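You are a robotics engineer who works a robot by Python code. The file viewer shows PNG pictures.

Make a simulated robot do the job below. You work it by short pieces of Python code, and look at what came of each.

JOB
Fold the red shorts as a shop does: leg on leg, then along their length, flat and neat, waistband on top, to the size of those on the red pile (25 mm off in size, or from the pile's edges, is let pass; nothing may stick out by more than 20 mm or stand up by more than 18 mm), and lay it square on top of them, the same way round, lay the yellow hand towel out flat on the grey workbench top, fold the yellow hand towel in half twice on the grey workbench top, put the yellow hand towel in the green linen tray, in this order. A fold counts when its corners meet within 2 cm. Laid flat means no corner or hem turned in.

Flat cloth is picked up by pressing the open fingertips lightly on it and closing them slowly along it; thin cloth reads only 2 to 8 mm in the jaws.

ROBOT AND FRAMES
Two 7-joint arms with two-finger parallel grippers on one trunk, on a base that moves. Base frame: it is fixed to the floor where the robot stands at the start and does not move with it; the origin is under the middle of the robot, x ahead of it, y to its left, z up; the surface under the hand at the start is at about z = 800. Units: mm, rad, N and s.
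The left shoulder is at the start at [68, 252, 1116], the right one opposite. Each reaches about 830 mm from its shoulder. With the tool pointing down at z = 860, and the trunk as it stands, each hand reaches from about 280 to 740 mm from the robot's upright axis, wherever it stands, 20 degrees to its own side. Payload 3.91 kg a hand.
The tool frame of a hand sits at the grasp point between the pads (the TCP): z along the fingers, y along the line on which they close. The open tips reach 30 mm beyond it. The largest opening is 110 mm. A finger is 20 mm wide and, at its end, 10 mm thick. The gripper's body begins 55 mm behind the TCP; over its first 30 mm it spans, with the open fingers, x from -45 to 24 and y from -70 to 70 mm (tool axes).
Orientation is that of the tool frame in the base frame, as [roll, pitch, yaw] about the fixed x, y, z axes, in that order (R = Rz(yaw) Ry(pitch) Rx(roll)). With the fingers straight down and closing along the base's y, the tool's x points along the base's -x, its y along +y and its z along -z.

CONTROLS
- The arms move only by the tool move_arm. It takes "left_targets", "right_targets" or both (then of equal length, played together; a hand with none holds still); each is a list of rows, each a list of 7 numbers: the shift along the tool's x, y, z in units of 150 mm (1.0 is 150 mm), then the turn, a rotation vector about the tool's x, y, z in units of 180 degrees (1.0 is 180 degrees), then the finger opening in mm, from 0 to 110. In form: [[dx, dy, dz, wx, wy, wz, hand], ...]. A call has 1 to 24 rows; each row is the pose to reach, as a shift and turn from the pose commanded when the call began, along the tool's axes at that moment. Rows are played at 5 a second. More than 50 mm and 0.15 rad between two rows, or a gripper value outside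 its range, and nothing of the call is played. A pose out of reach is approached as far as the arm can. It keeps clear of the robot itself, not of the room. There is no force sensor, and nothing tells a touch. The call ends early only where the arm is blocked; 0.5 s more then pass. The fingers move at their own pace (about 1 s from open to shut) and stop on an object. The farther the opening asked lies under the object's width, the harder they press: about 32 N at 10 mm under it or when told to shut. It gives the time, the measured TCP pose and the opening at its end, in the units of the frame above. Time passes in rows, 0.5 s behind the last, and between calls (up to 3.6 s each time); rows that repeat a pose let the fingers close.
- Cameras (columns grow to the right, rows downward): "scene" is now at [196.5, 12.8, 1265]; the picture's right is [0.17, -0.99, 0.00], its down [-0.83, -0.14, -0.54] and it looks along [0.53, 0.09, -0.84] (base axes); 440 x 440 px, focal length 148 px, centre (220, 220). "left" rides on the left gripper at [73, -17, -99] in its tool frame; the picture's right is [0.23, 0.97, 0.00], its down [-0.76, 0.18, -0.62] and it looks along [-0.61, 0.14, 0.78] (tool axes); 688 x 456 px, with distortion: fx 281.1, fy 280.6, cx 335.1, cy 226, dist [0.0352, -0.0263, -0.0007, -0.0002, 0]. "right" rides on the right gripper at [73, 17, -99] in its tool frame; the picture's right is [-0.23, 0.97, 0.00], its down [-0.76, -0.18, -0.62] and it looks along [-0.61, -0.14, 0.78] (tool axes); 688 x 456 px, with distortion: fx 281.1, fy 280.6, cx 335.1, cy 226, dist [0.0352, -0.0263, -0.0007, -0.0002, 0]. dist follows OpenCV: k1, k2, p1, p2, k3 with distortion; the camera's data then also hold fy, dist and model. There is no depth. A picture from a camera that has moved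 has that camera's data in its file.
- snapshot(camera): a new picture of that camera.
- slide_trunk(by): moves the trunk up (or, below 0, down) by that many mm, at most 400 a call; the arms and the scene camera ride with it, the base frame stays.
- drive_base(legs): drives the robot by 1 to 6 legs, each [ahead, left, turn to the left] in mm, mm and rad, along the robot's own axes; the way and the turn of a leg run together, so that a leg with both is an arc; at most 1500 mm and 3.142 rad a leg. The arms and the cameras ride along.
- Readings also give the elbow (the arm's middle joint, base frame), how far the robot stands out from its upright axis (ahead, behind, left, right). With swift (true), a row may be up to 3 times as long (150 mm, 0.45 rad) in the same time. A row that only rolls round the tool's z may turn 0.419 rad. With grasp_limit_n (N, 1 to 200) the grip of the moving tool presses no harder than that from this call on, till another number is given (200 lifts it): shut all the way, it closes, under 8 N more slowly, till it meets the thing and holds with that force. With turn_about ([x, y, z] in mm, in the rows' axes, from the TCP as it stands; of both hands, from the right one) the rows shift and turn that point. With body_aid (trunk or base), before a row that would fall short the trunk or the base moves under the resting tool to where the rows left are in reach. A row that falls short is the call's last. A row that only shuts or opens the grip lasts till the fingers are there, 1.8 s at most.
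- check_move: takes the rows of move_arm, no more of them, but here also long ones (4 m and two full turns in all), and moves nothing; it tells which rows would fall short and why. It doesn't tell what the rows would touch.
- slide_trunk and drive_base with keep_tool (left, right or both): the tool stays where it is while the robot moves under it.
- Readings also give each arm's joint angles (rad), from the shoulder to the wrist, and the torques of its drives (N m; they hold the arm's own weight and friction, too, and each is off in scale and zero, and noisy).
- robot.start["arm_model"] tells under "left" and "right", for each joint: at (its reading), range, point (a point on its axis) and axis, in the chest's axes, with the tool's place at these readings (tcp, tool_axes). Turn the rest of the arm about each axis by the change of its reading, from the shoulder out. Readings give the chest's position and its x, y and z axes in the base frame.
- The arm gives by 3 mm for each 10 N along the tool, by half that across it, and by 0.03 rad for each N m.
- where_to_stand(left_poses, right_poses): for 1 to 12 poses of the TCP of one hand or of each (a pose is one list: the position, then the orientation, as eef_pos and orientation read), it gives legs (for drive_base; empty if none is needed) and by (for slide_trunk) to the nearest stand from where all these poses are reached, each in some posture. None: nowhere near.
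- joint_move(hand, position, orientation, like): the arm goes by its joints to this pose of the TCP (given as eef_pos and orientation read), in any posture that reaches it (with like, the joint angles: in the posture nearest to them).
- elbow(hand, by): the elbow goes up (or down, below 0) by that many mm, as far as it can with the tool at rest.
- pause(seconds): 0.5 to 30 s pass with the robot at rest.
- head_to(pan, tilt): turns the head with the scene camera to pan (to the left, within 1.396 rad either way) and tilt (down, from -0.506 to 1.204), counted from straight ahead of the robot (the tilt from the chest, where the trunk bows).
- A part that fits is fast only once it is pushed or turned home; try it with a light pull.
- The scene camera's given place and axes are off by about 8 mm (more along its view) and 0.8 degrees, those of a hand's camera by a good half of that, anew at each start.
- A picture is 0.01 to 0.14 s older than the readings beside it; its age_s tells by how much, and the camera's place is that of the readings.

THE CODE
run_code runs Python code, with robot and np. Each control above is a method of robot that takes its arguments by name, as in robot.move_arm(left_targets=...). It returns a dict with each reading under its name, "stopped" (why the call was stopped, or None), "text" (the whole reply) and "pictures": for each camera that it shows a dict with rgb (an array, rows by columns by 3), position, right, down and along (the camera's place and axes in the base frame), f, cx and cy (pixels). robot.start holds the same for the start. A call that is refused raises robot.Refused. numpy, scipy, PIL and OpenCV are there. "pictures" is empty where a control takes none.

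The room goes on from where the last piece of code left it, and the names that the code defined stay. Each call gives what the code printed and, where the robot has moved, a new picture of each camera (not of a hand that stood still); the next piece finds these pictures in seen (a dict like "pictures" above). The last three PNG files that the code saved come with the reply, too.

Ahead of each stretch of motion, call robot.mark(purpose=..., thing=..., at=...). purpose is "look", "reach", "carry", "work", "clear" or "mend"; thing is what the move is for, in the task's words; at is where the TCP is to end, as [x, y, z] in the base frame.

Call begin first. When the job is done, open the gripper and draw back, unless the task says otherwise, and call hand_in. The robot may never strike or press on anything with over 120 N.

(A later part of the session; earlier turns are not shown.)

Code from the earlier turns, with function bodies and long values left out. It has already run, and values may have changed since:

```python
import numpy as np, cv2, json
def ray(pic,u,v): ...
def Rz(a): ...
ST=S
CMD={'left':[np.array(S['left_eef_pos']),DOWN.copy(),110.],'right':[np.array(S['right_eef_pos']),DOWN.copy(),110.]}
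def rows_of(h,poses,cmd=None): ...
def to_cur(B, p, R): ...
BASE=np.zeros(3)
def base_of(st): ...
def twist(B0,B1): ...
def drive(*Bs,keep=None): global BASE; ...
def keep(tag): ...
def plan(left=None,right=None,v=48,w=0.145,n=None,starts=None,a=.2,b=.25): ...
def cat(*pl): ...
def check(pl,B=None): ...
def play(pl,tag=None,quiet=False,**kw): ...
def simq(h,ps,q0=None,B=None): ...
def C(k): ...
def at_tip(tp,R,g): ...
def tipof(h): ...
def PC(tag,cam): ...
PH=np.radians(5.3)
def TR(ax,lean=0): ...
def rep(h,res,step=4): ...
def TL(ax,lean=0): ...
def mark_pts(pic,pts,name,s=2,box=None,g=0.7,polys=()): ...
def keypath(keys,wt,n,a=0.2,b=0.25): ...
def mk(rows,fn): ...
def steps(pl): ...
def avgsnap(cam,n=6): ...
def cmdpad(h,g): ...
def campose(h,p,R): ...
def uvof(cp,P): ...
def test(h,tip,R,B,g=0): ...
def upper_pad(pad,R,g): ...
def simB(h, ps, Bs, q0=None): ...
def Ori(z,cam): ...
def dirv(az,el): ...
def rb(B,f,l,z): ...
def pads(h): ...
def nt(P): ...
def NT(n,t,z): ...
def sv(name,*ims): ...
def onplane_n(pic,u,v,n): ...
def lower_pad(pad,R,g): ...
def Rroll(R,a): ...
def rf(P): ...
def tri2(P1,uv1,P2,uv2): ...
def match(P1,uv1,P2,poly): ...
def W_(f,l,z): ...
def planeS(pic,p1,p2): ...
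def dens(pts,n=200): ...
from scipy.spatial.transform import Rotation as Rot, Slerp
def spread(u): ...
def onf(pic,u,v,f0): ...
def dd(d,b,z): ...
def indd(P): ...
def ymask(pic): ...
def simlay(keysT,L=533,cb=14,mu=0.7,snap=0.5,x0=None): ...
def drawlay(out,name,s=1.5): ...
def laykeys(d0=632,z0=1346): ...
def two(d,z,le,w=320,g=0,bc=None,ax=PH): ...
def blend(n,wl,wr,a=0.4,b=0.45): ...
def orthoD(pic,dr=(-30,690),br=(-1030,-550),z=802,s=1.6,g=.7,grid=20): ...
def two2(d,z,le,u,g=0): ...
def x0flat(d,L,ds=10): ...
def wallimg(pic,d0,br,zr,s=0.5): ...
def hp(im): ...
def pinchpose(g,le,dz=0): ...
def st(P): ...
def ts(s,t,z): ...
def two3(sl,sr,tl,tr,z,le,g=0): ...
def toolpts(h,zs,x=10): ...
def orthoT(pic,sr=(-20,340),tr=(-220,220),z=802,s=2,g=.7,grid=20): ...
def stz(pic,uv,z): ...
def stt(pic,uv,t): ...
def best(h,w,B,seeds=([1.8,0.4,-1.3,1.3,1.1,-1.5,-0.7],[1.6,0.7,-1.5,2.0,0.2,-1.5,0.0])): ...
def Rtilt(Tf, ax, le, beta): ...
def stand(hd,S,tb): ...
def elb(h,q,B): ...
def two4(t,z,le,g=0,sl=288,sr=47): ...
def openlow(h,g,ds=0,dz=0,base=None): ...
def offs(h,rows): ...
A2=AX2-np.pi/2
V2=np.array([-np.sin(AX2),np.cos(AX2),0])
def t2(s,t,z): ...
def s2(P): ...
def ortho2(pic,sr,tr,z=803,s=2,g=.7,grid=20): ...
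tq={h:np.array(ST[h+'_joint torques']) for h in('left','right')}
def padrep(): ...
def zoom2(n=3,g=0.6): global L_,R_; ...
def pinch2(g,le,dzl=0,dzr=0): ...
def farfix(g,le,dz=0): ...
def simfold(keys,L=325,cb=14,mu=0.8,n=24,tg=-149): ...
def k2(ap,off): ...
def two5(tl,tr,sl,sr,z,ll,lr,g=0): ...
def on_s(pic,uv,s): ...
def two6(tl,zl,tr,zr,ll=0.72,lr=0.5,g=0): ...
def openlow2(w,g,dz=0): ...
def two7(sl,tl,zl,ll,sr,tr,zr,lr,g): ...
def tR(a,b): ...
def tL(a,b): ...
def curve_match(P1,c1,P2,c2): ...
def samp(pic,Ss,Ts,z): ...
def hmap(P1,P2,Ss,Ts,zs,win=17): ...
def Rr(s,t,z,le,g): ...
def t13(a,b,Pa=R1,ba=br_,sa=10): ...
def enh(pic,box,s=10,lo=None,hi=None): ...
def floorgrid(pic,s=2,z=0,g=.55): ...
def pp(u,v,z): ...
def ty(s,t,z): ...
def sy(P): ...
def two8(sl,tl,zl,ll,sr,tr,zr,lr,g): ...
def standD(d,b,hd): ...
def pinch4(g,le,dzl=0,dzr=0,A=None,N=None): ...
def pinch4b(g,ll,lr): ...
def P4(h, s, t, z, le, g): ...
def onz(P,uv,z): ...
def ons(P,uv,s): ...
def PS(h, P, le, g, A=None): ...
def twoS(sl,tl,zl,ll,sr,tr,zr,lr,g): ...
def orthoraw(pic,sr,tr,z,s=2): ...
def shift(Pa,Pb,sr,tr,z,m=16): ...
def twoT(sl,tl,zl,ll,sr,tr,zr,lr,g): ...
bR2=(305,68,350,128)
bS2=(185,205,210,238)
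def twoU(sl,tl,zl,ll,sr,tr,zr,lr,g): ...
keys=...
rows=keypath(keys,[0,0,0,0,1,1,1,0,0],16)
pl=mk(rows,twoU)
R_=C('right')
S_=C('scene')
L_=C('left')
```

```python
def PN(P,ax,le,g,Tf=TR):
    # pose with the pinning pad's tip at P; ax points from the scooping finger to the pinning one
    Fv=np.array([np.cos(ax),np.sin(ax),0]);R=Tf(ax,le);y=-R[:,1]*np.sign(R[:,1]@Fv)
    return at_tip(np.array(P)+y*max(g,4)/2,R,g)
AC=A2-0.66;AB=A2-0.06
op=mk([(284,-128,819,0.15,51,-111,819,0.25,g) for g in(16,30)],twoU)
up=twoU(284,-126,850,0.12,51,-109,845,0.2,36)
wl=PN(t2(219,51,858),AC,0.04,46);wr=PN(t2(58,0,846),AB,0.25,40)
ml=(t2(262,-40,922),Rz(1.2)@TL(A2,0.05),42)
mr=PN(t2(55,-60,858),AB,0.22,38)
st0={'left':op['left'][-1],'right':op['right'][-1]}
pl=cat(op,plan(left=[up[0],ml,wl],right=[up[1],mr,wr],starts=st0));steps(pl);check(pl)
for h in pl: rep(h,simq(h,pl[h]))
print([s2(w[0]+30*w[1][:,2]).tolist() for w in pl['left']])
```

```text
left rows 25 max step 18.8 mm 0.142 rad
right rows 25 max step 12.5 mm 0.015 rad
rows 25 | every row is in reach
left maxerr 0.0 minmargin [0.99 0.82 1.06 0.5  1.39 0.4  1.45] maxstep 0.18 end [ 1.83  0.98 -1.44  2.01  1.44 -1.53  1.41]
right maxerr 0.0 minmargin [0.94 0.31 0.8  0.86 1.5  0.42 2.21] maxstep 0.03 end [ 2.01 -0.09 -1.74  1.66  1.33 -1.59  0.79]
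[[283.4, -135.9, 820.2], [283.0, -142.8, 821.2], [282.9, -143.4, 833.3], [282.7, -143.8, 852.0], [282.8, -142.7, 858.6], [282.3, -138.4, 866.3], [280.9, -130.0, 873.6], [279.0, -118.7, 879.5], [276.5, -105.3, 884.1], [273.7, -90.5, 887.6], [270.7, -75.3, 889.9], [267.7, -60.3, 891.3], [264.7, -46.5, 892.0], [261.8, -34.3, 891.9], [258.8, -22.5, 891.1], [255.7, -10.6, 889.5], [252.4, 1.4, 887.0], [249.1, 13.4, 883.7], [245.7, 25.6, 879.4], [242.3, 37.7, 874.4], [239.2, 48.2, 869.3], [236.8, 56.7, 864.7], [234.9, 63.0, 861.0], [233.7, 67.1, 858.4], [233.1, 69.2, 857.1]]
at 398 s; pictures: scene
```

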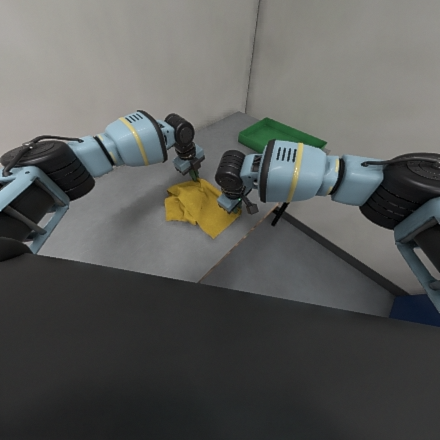

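```python
robot.mark(purpose='mend',thing='corners of the yellow hand towel',at=[float(x) for x in pl['right'][-1][0]])
r=play(pl,tag='al2');padrep()
for c in('right','left','scene'): seen[c]=avgsnap(c,8)
keep('al2');R_=C('right');S_=C('scene');L_=C('left')
sv('a.png',ortho2(R_,(10,160),(-70,70),z=806,s=5,g=.6,grid=10),ortho2(L_,(160,310),(-20,120),z=803,s=5,g=.6,grid=10))
sv('b.png',enh(R_,(290,100,420,260),6))
```

```text
t 404.1 stopped None
left pos [ 548.5 -215.7  886.9] err [-0.4  1.  -0.2] gap 44.9 q [1.82, 0.97, -1.44, 2.02, 1.41, -1.54, 1.41]
right pos [ 383.2 -290.4  873.2] err [-2.1  0.4  3.1] gap 39.1 q [1.99, -0.08, -1.73, 1.66, 1.32, -1.6, 0.78]
left [[219.6, 52.4, 857.6], [247.3, 87.7, 856.2]] [0.3 0.4 2.6] [ 0.   -0.02 -0.01]
right [[56.3, 1.3, 848.8], [58.4, 39.2, 839.4]] [-1.4 -1.   0.9] [ 0.01 -0.    0.01]
at 404 s; pictures: scene, right, left, a.png, b.png
```

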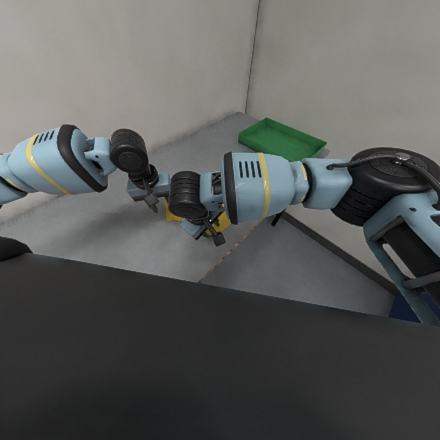

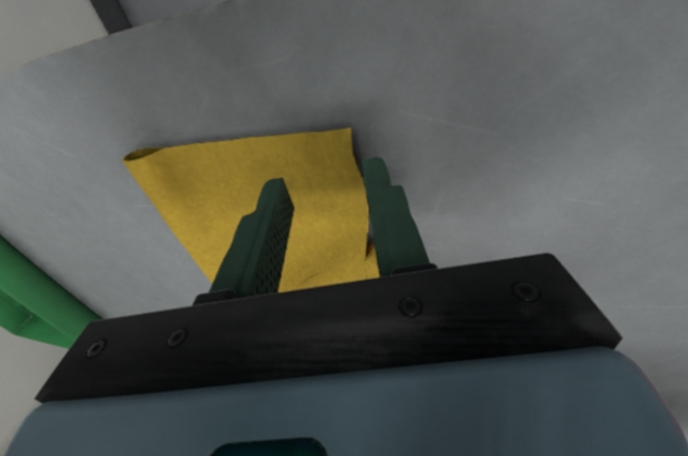

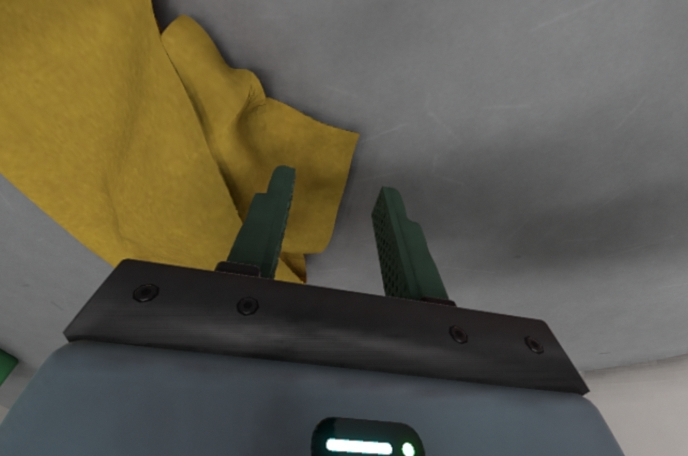

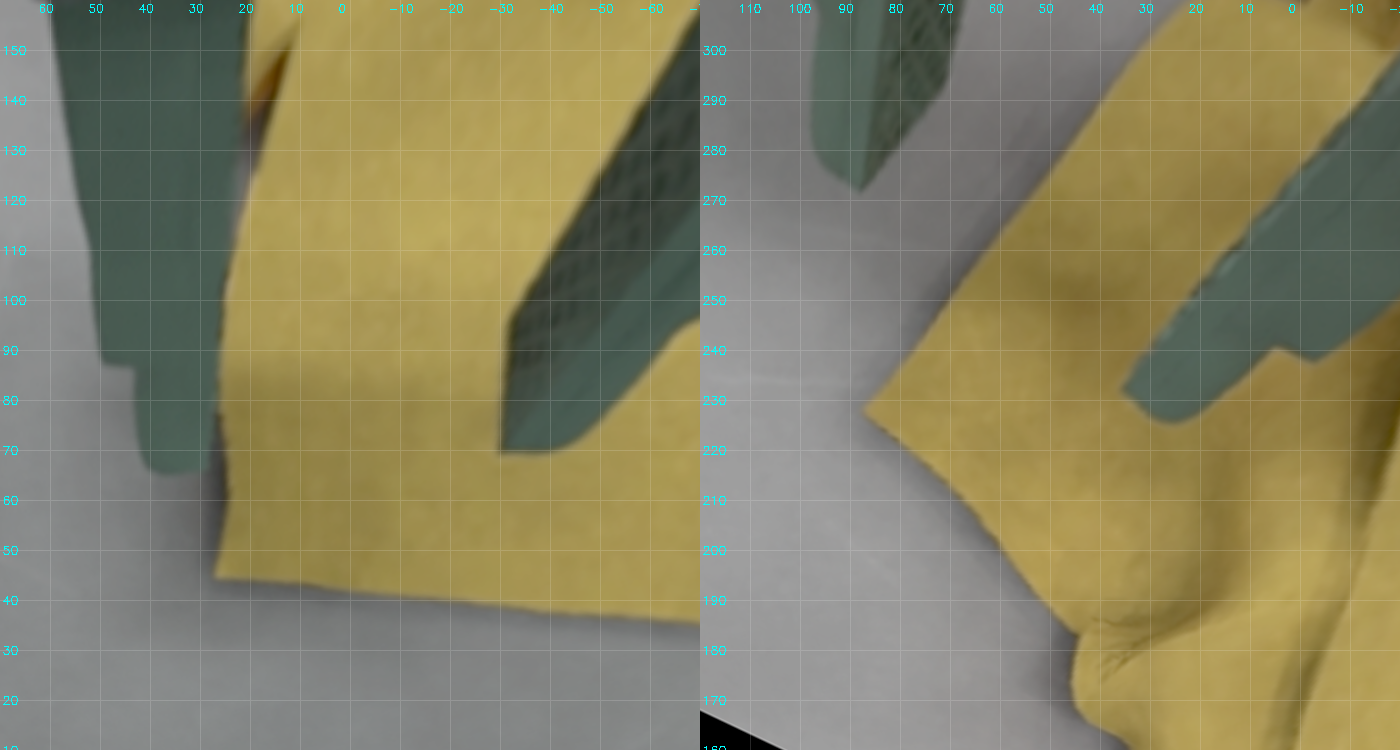

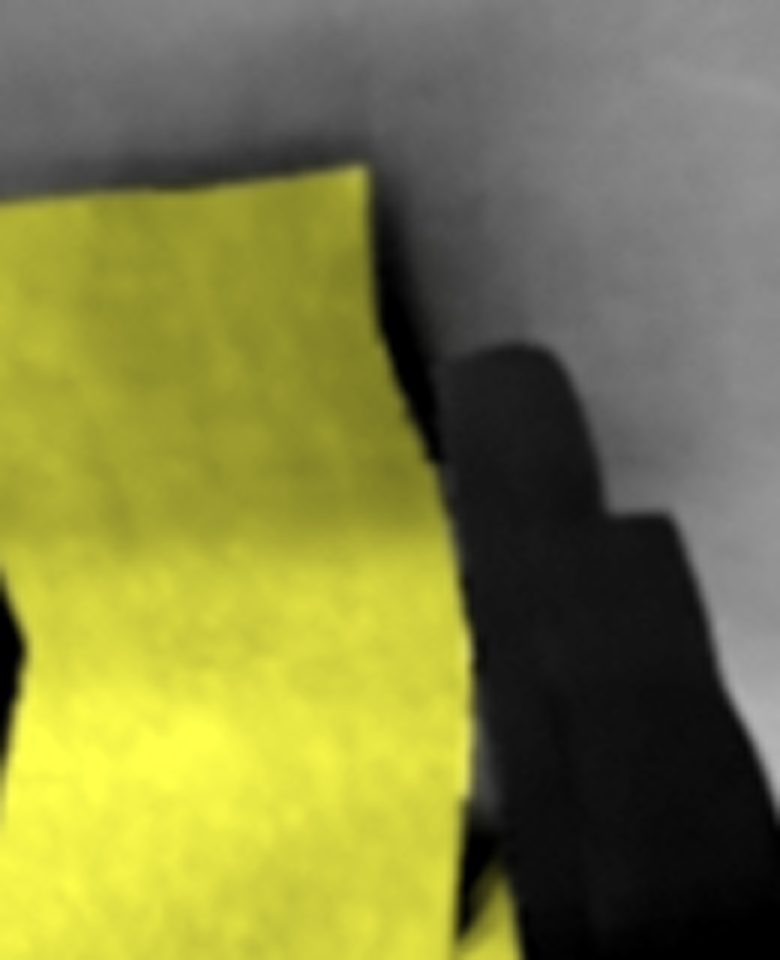

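```python
for h in('left','right'): tq[h]=np.array(ST[h+'_joint torques'])
NC=t2(222,53.5,799.8);NB=t2(60,4,802.5)
pl=blend(8,PN(NC,AC,0.035,44),PN(NB,AB,-0.03,34),0.3,0.6)
for gl,gr in((44,34),(39,31),(34,27.5),(29,24),(24,20),(19,16),(19,16)):
    pl['left'].append(PN(NC,AC,0.035+(44-gl)*0.001,gl));pl['right'].append(PN(NB,AB,-0.03,gr))
steps(pl)
robot.mark(purpose='mend',thing='corners of the yellow hand towel',at=[float(x) for x in pl['right'][-1][0]])
r=play(pl,tag='al3');padrep();zoom2(6);keep('al3')
```

```text
left rows 15 max step 10.7 mm 0.005 rad
right rows 15 max step 7.0 mm 0.052 rad
t 407.2 stopped None
left pos [ 546.2 -224.3  831.4] err [0.8 0.8 2.2] gap 16.7 q [1.75, 0.94, -1.51, 1.97, 1.33, -1.42, 1.41]
right pos [ 389.2 -305.7  835. ] err [0.2 0.3 2.3] gap 13.6 q [1.88, 0.03, -1.67, 1.57, 1.42, -1.44, 0.57]
left [[224.2, 55.0, 801.9], [234.5, 68.2, 801.0]] [1.5 0.3 6.5] [ 0.   -0.02 -0.  ]
right [[61.2, 19.2, 805.3], [60.4, 5.6, 804.8]] [ 1.1 -0.2 -3.4] [ 0.01 -0.    0.  ]
at 407 s; pictures: scene, right, left, a.png
```

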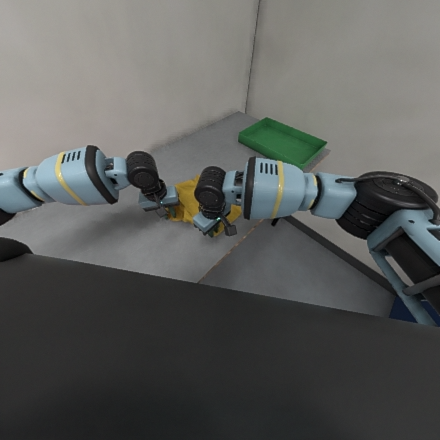

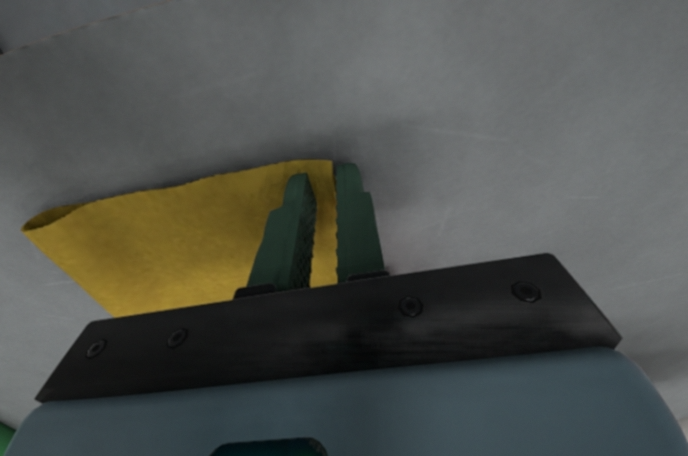

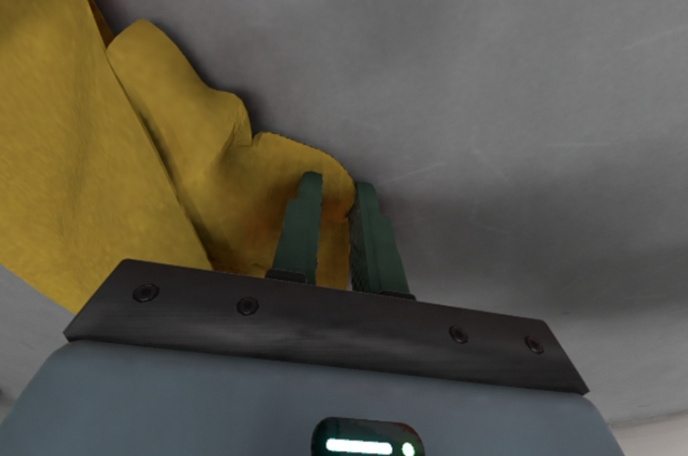

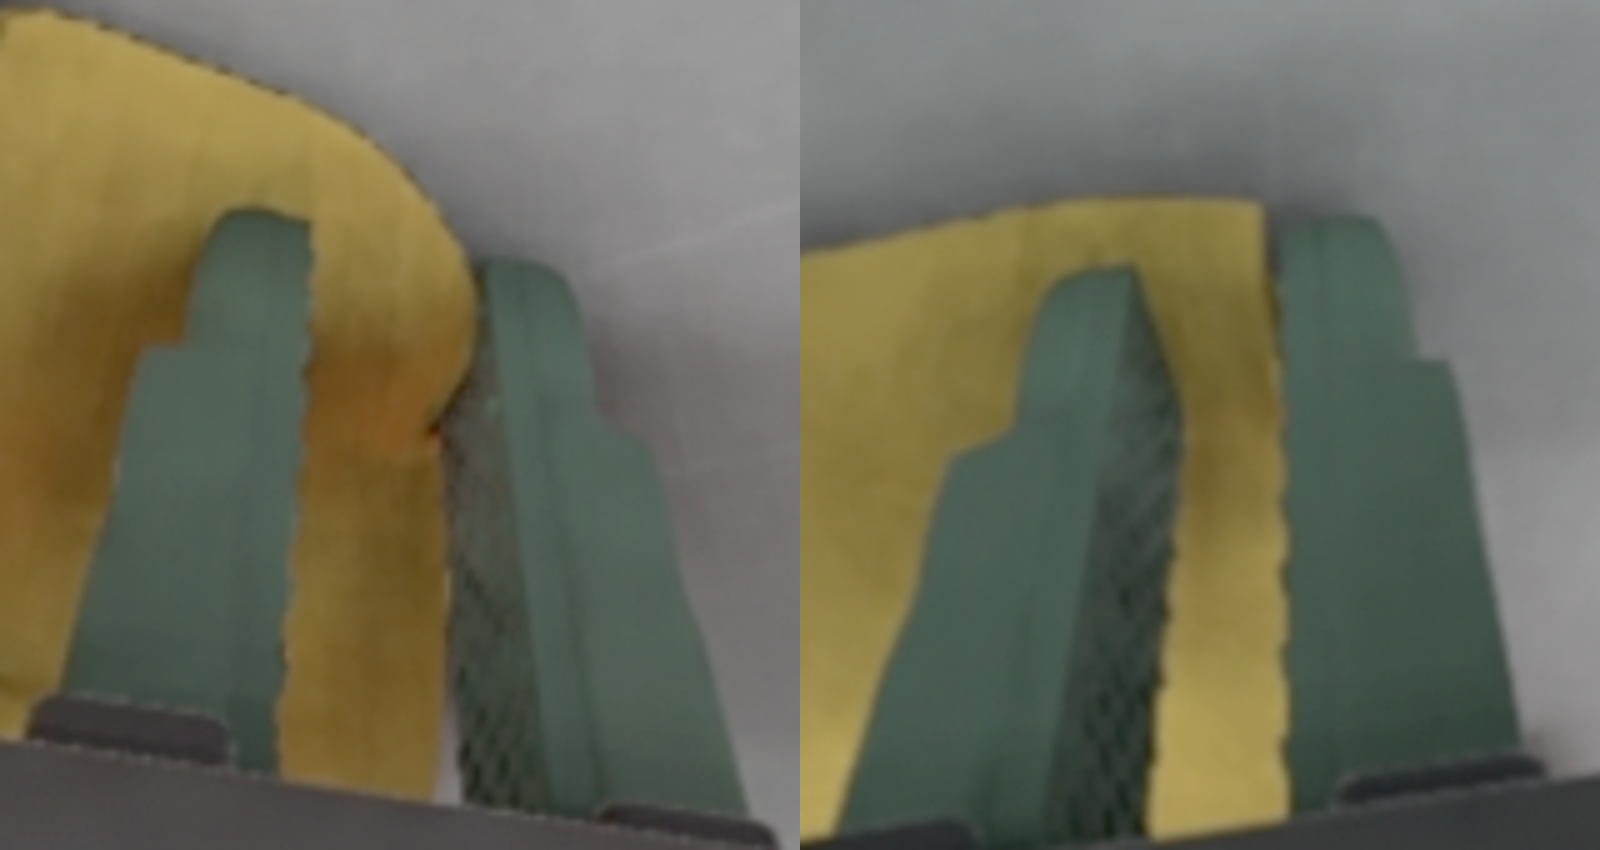

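```python
sv('a.png',np.vstack([ortho2(PC(t,'right'),(20,100),(-160,50),z=805,s=6,g=.6,grid=10) for t in('al2','al3')]))
print(shift(PC('al2','right'),PC('al3','right'),(55,95),(-110,-70),806))
```

```text
(np.float64(0.5), np.float64(-2.5), 0.74)
at 407 s; pictures: a.png
```

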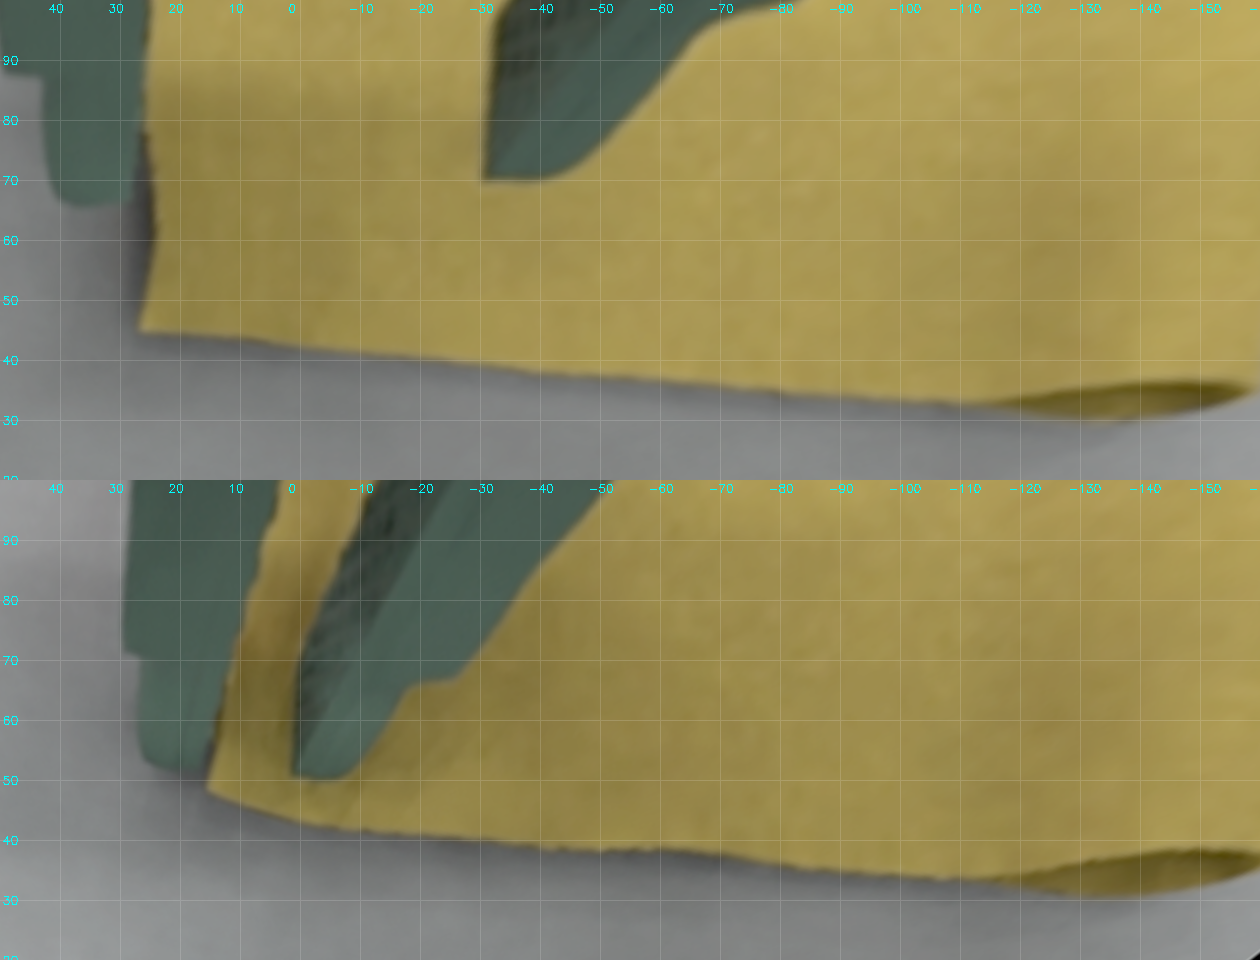

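```python
pl={'left':[],'right':[]}
for gl,gr in((14,12),(9,8),(4,3),(0,0),(0,0),(0,0)):
    pl['left'].append(PN(NC,AC,0.06,gl));pl['right'].append(PN(NB+[0,0,-0.5],AB,-0.02,gr))
for dz in(6,16,28,36):
    pl['left'].append(PN(NC+[0,0,dz],AC,0.06,0));pl['right'].append(PN(NB+[0,0,dz]-V2*dz*0.4,AB,-0.02,0))
steps(pl)
r=play(pl,tag='al4');padrep();zoom2(6);keep('al4')
```

```text
left rows 10 max step 12.0 mm 0.000 rad
right rows 10 max step 12.9 mm 0.010 rad
t 410.1 stopped None
left pos [ 540.8 -234.   866.2] err [-1.2 -2.2  0.6] gap 2.0 q [1.8, 0.92, -1.47, 1.98, 1.39, -1.49, 1.43]
right pos [ 392.4 -326.   870.1] err [ 0.1 -0.2  1.6] gap 1.4 q [1.93, 0.06, -1.62, 1.58, 1.46, -1.5, 0.54]
left [[221.5, 52.3, 836.3], [222.7, 53.9, 836.2]] [ 0.7 -1.  -0.8] [ 0.   -0.01  0.  ]
right [[60.4, -8.0, 840.1], [60.3, -9.4, 840.1]] [ 1.1  0.2 -3.8] [-0. -0.  0.]
at 410 s; pictures: scene, right, left, a.png
```

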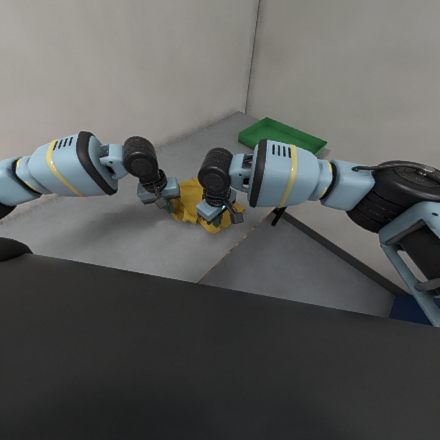

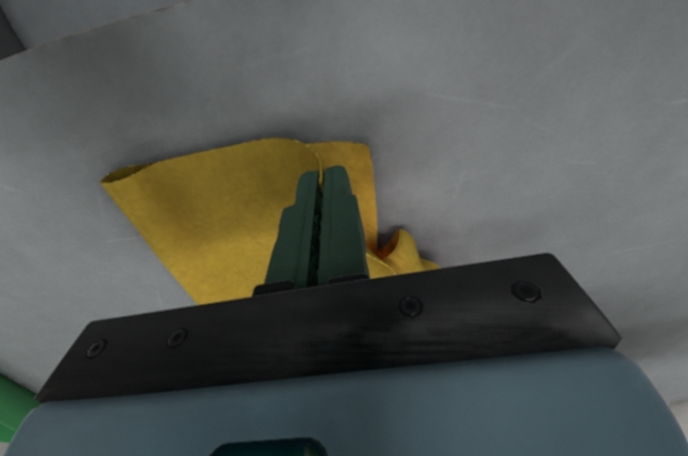

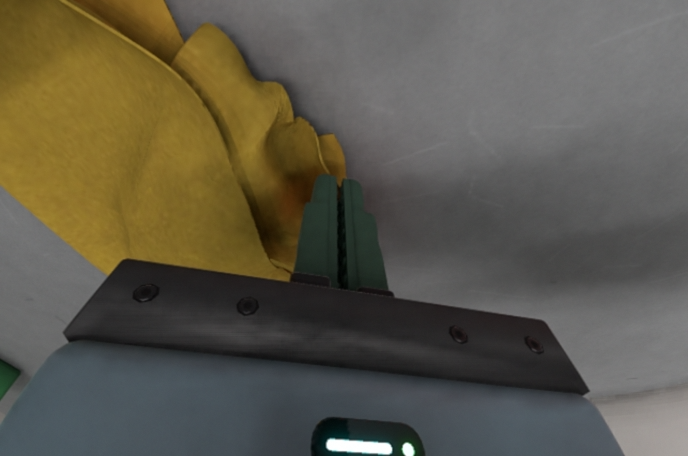

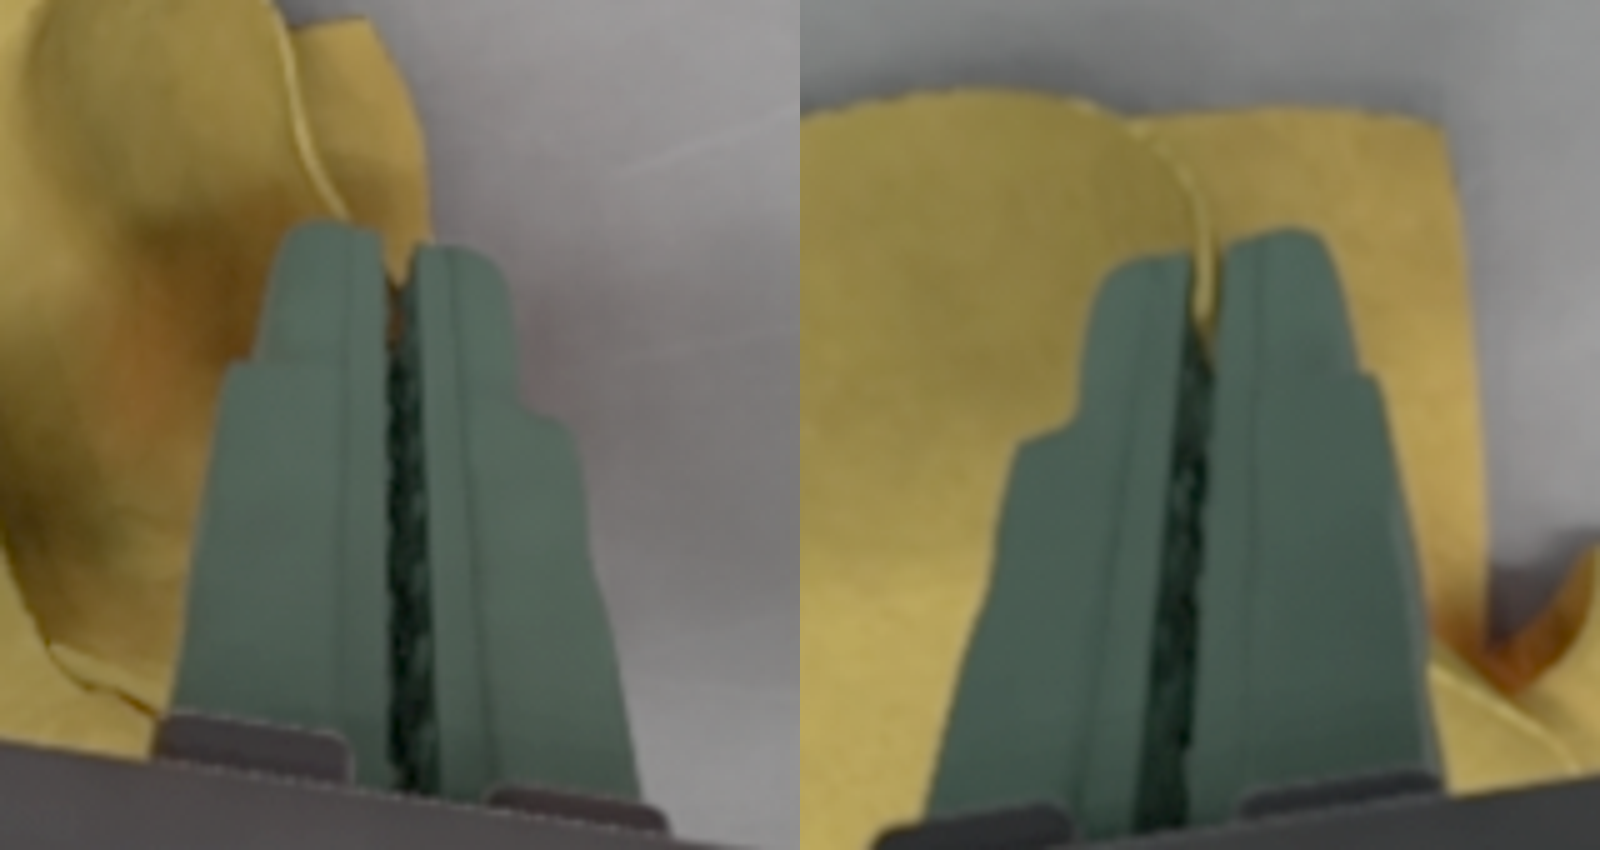

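```python
BC=-887
B2=standD(-300,BC,0)
def twoD(d,hw,z,le,g=0,db=0,dl=0,dzl=0): return at_tip(dd(d+dl,BC+db+hw,z+dzl),TL(PH,le),g),at_tip(dd(d,BC+db-hw,z),TR(PH,le),g)
for d,le in((200,0.4),(200,0.6),(200,0.8),(240,0.6),(240,0.8)):
    hw_=twoD(d,255,1190,le)
    hang=[(*to_cur(B2,p,R),g) for p,R,g in hw_]
    mids=[]
    for h,w in zip(('left','right'),hang):
        p0,R0,_=CMD[h];p=p0+(w[0]-p0)*np.array([0.2,0.2,0.42]);mids.append((p,Slerp([0,1],Rot.from_matrix([R0,w[1]]))(0.35).as_matrix(),0))
    pl=plan(left=[mids[0],hang[0]],right=[mids[1],hang[1]],n=20)
    print(d,le,[indd(w[0]+30*w[1][:,2]).tolist() for w in hang],Rot.from_matrix(hang[0][1]@CMD['left'][1].T).as_rotvec().round(2))
    for h in pl: rep(h,simq(h,pl[h]))
```

```text
200 0.4 [[273.5, -748.6, 1190.0], [-140.7, -1046.1, 1190.0]] [ 0.06 -0.54 -1.91]
left maxerr 0.0 minmargin [0.56 1.24 1.11 0.47 1.23 0.07 1.6 ] maxstep 0.14 end [ 2.41  0.83 -1.16  1.83  1.64 -1.94 -0.57]
right maxerr 0.0 minmargin [0.52 0.46 0.95 0.62 1.18 0.1  2.43] maxstep 0.11 end [ 2.45  0.84 -1.21  1.83  1.66 -1.91 -0.57]
200 0.6 [[273.5, -748.6, 1190.0], [-140.7, -1046.1, 1190.0]] [ 0.09 -0.77 -1.87]
left maxerr 0.0 minmargin [0.55 1.3  1.11 0.41 1.34 0.15 1.6 ] maxstep 0.14 end [ 2.42  0.92 -1.18  2.01  1.52 -1.81 -0.52]
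right maxerr 0.0 minmargin [0.5  0.46 0.95 0.48 1.28 0.2  2.46] maxstep 0.11 end [ 2.47  0.93 -1.24  2.01  1.54 -1.78 -0.51]
200 0.8 [[273.5, -748.6, 1190.0], [-140.7, -1046.1, 1190.0]] [ 0.12 -1.   -1.81]
left maxerr 0.0 minmargin [0.53 1.3  1.1  0.31 1.45 0.17 1.6 ] maxstep 0.14 end [ 2.44  1.01 -1.22  2.18  1.38 -1.69 -0.45]
right maxerr 0.0 minmargin [0.48 0.46 0.95 0.33 1.38 0.25 2.45] maxstep 0.11 end [ 2.49  1.01 -1.29  2.18  1.4  -1.65 -0.44]
240 0.6 [[296.9, -781.1, 1190.0], [-117.4, -1078.6, 1190.0]] [ 0.09 -0.77 -1.87]
left maxerr 0.0 minmargin [0.56 1.27 1.11 0.45 1.38 0.17 1.6 ] maxstep 0.15 end [ 2.41  0.87 -1.23  1.88  1.47 -1.76 -0.6 ]
right maxerr 0.0 minmargin [0.51 0.46 0.95 0.58 1.31 0.23 2.41] maxstep 0.11 end [ 2.46  0.88 -1.29  1.88  1.49 -1.73 -0.59]
240 0.8 [[296.9, -781.1, 1190.0], [-117.4, -1078.6, 1190.0]] [ 0.12 -1.   -1.81]
left maxerr 0.0 minmargin [0.55 1.28 1.1  0.38 1.45 0.18 1.6 ] maxstep 0.14 end [ 2.42  0.96 -1.27  2.06  1.32 -1.63 -0.52]
right maxerr 0.0 minmargin [0.49 0.46 0.95 0.44 1.38 0.27 2.45] maxstep 0.11 end [ 2.48  0.97 -1.34  2.06  1.34 -1.59 -0.51]
at 410 s; pictures: none, as the robot has not moved
```

```python
hw_=twoD(240,250,1190,0.6)
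hang=[(*to_cur(B2,p,R),g) for p,R,g in hw_]
mids=[]
for h,w in zip(('left','right'),hang):
    p0,R0,_=CMD[h];p=p0+(w[0]-p0)*np.array([0.2,0.2,0.42]);mids.append((p,Slerp([0,1],Rot.from_matrix([R0,w[1]]))(0.35).as_matrix(),0))
pl=plan(left=[mids[0],hang[0]],right=[mids[1],hang[1]],n=22);steps(pl);check(pl)
print([round(np.linalg.norm(a[0]+30*a[1][:,2]-b[0]-30*b[1][:,2])) for a,b in zip(pl['left'],pl['right'])])
robot.mark(purpose='mend',thing='yellow hand towel',at=[float(x) for x in pl['right'][-1][0]])
r=play(pl,tag='hq1')
for c in('right','left','scene'): seen[c]=avgsnap(c,4)
keep('hq1');print(indd(tipof('left')),indd(tipof('right')))
```

```text
left rows 22 max step 24.0 mm 0.113 rad
right rows 22 max step 29.1 mm 0.051 rad
rows 22 | every row is in reach
[177, 181, 188, 198, 210, 222, 236, 251, 266, 283, 301, 320, 340, 361, 383, 407, 431, 453, 472, 486, 495, 500]
t 415.1 stopped None
left pos [ 580.4 -271.7 1215.7] err [-4.5 -4.   0.9] gap 2.0 q [2.45, 0.86, -1.29, 1.89, 1.48, -1.74, -0.57]
right pos [ 208.6 -597.7 1215.8] err [ 1.1 -2.1  1. ] gap 1.4 q [2.45, 0.87, -1.29, 1.87, 1.49, -1.72, -0.59]
[ 288.3 -787.6 1191.1] [ -112.2 -1077.7  1191. ]
at 417 s; pictures: scene, right, left
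```

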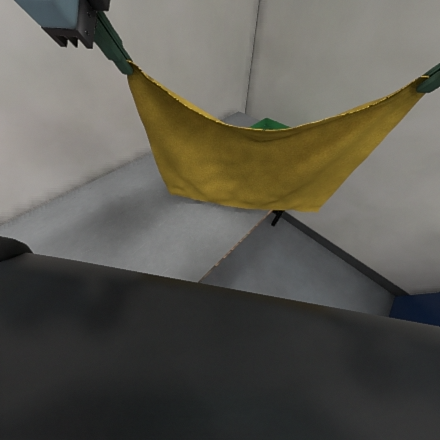

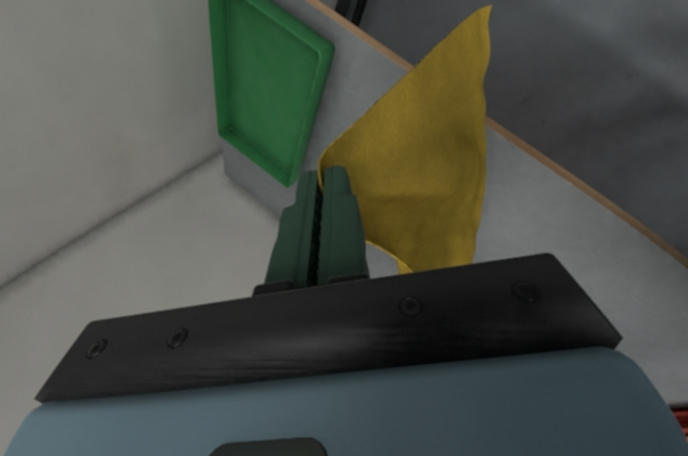

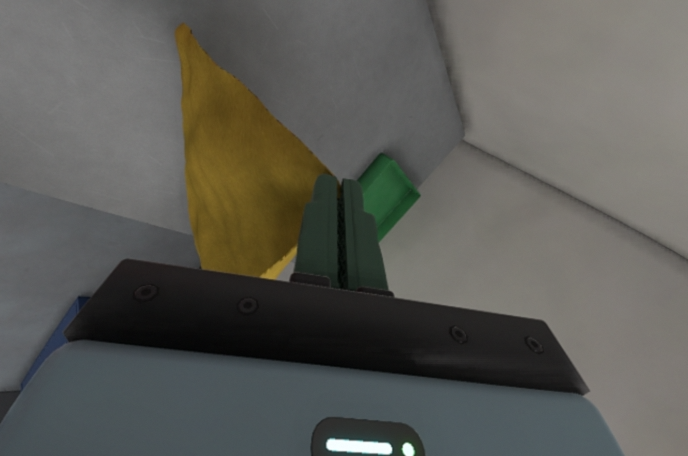

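```python
seen['scene']=avgsnap('scene',8);S_=C('scene');keep('hq1')
bS=(110,40,440,230)
mark_pts(S_,[tipof('left'),tipof('right')],'a.png',s=4.5,box=bS,g=.6)
a=S_['rgb'].astype(int);m=(a[...,0]>a[...,2]+45)&(a[...,1]>a[...,2]+25)&(a[...,0]>a[...,1])
tl,tr_=tipof('left'),tipof('right');e=(tl-tr_);e[2]=0;e/=np.linalg.norm(e);nrm=np.array([e[1],-e[0],0])
def onplane(P,uv,p0,n):
    o=np.array(P['position']);d=ray(P,*uv);return o+d*((p0-o)@n)/(d@n)
for off in(0,10,20):
    pts=[]
    for u in range(140,420,14):
        v=np.where(m[55:200,u])[0][0]+55-.5;pts.append(onplane(S_,(u,v),tl+nrm*off,nrm))
    pts=np.array(pts);x=(pts-tr_)@e
    print(off,np.round(x[::2]),np.round(pts[::2,2]),'len',np.linalg.norm(np.diff(np.vstack([tl,pts,tr_]),axis=0),axis=1).sum().round(1))
print([np.r_[(onplane(S_,uv,tl+nrm*5,nrm)-tr_)@e,onplane(S_,uv,tl+nrm*5,nrm)[2]].round(0) for uv in((169,193),(240,208),(318,211))],np.linalg.norm(tl-tr_))
```

```text
0 [471. 424. 371. 312. 249. 189. 140.  97.  62.  32.] [1188. 1164. 1140. 1112. 1104. 1107. 1125. 1142. 1162. 1179.] len 533.3
10 [477. 429. 374. 313. 249. 187. 136.  92.  56.  25.] [1186. 1161. 1136. 1107. 1100. 1103. 1121. 1138. 1159. 1176.] len 541.2
20 [483. 433. 377. 314. 248. 185. 133.  87.  50.  18.] [1183. 1158. 1132. 1103. 1095. 1098. 1117. 1135. 1155. 1173.] len 563.3
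[array([521., 844.]), array([241., 808.]), array([-30., 849.])] 494.44897214290256
at 417 s; pictures: a.png
```

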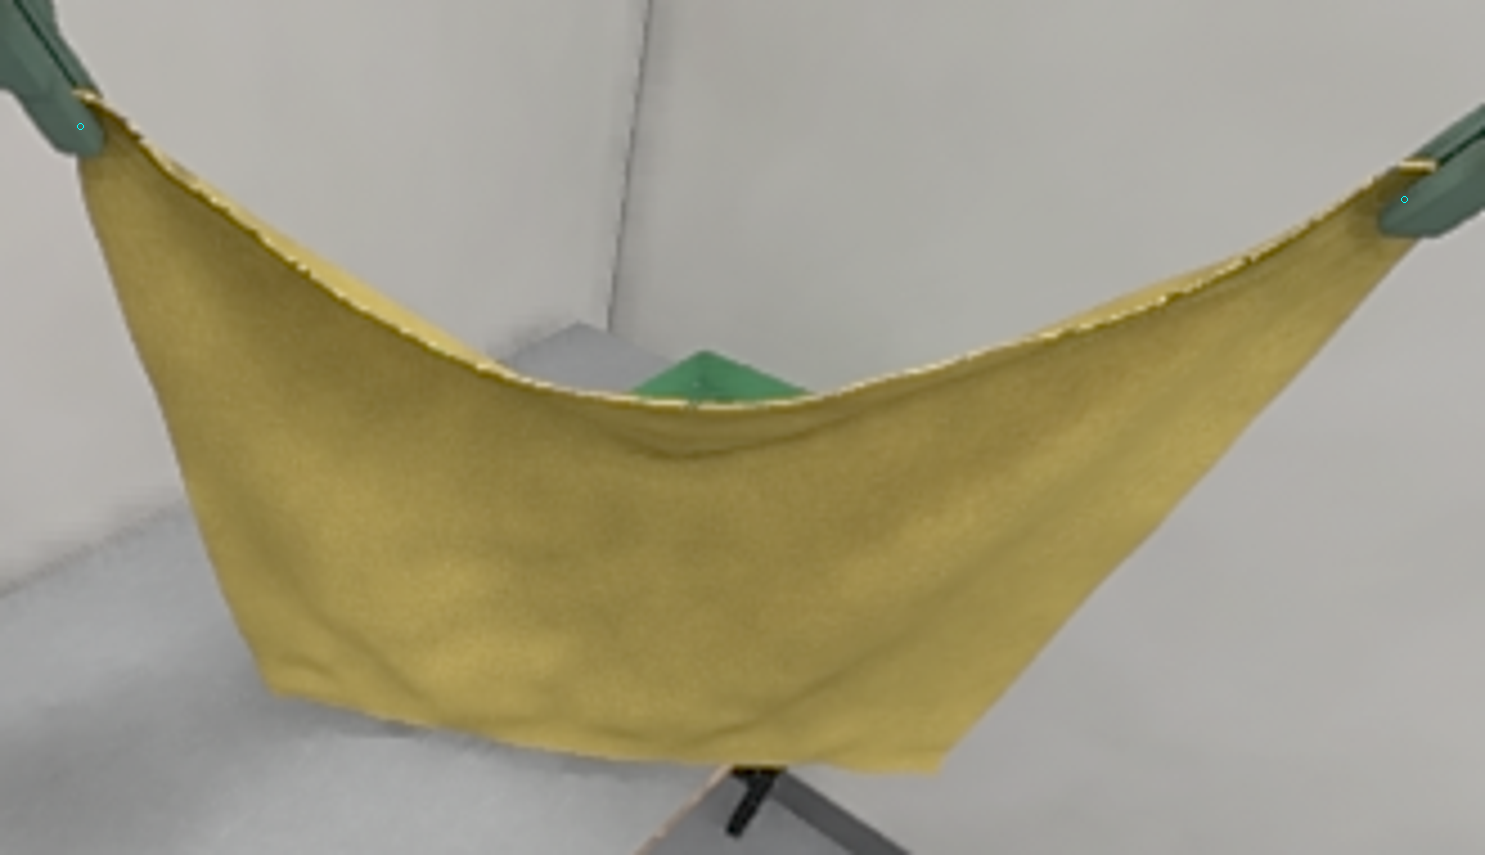

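```python
hw_=twoD(240,263,1196,0.6)
hang=[(*to_cur(B2,p,R),g) for p,R,g in hw_]
pl=blend(3,*hang);steps(pl)
r=play(pl,quiet=True);print(np.linalg.norm(tipof('left')-tipof('right')))
print(twist(base_of(ST),B2))
b0=base_of(ST)
for u in(0.25,0.5,0.75):
    v=np.array(twist(b0,B2))*u;th=v[2];k=np.sin(th/2)/(th/2);dl=Rz(b0[2]+th/2)@np.array([v[0],v[1],0])*k
    print(indd([b0[0]+dl[0],b0[1]+dl[1],0]),np.degrees(b0[2]+th-PH).round(0))
seen['scene']=avgsnap('scene',4);mark_pts(C('scene'),[tipof('left'),tipof('right')],'a.png',s=3,box=(80,30,440,250),g=.6)
```

```text
left rows 3 max step 6.9 mm 0.000 rad
right rows 3 max step 6.9 mm 0.000 rad
520.6572630211763
[120.35525597185142, -402.05389213643593, 0.9480342105005218]
[-280.1 -579.5    0. ] -41.0
[-311.2 -679.4    0. ] -27.0
[-318.  -783.9    0. ] -14.0
at 420 s; pictures: scene, right, left, a.png
```

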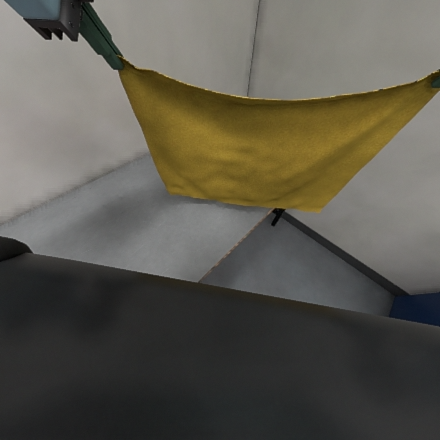

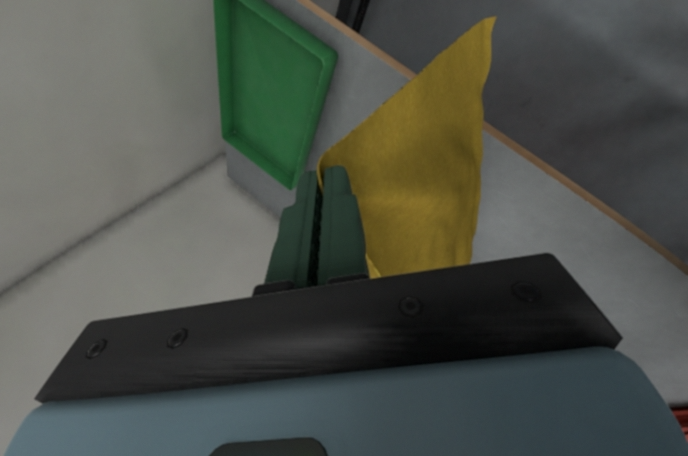

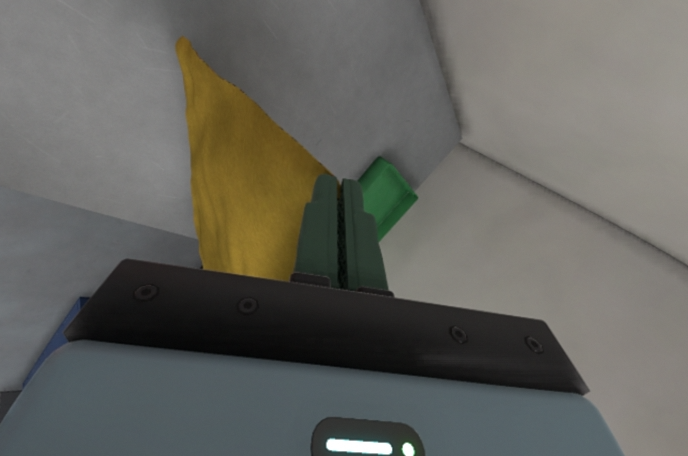

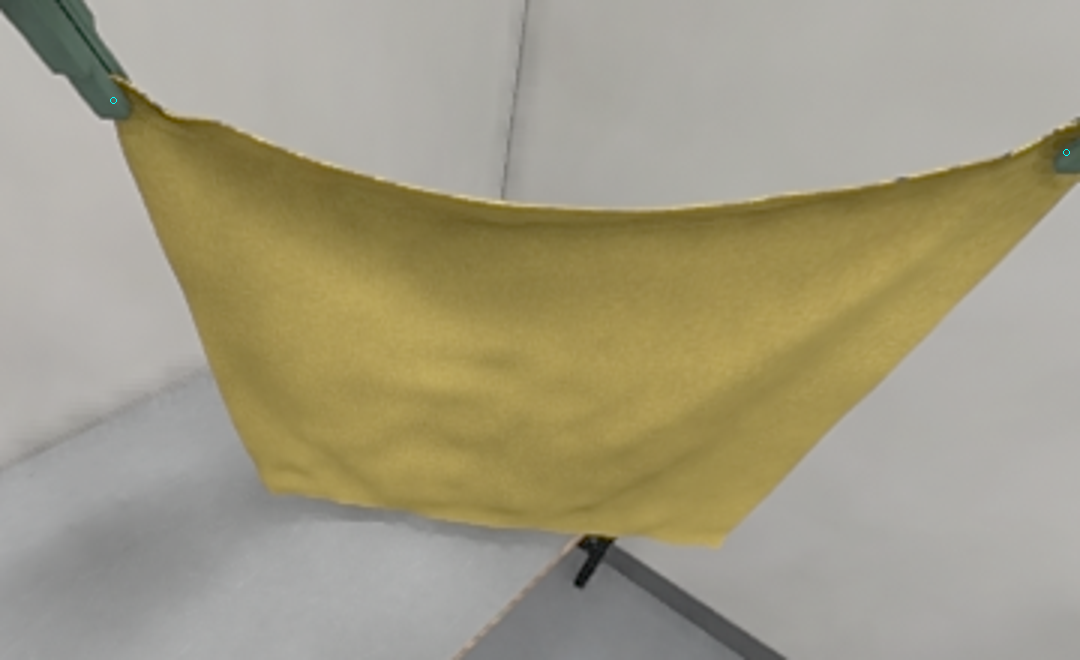

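```python
robot.mark(purpose='carry',thing='yellow hand towel',at=[float(x) for x in hw_[1][0]])
r=drive(B2)
for c in('right','left','scene'): seen[c]=avgsnap(c,6)
keep('hq2');R_=C('right');S_=C('scene');L_=C('left');print(indd(tipof('left')),indd(tipof('right')),indd([*BASE[:2],0]),np.degrees(BASE[2]-PH),ST['stands out'])
```

```text
t 423.8 stopped None
left pos [ 508.4 -133.3 1221.2] err [-3.5 -3.8  0.4] gap 2.0 q [2.46, 0.88, -1.28, 1.88, 1.49, -1.74, -0.6]
right pos [ 559.9 -653.3 1221. ] err [1.8 0.2 0.2] gap 1.4 q [2.45, 0.89, -1.28, 1.86, 1.5, -1.73, -0.63]
[ 236.3 -629.3 1196.6] [  239.3 -1151.8  1196.2] [-301.3 -886.5    0. ] -0.2627529376499681 [549.0, 294.0, 564.0, 568.0]
at 425 s; pictures: scene, right, left
```

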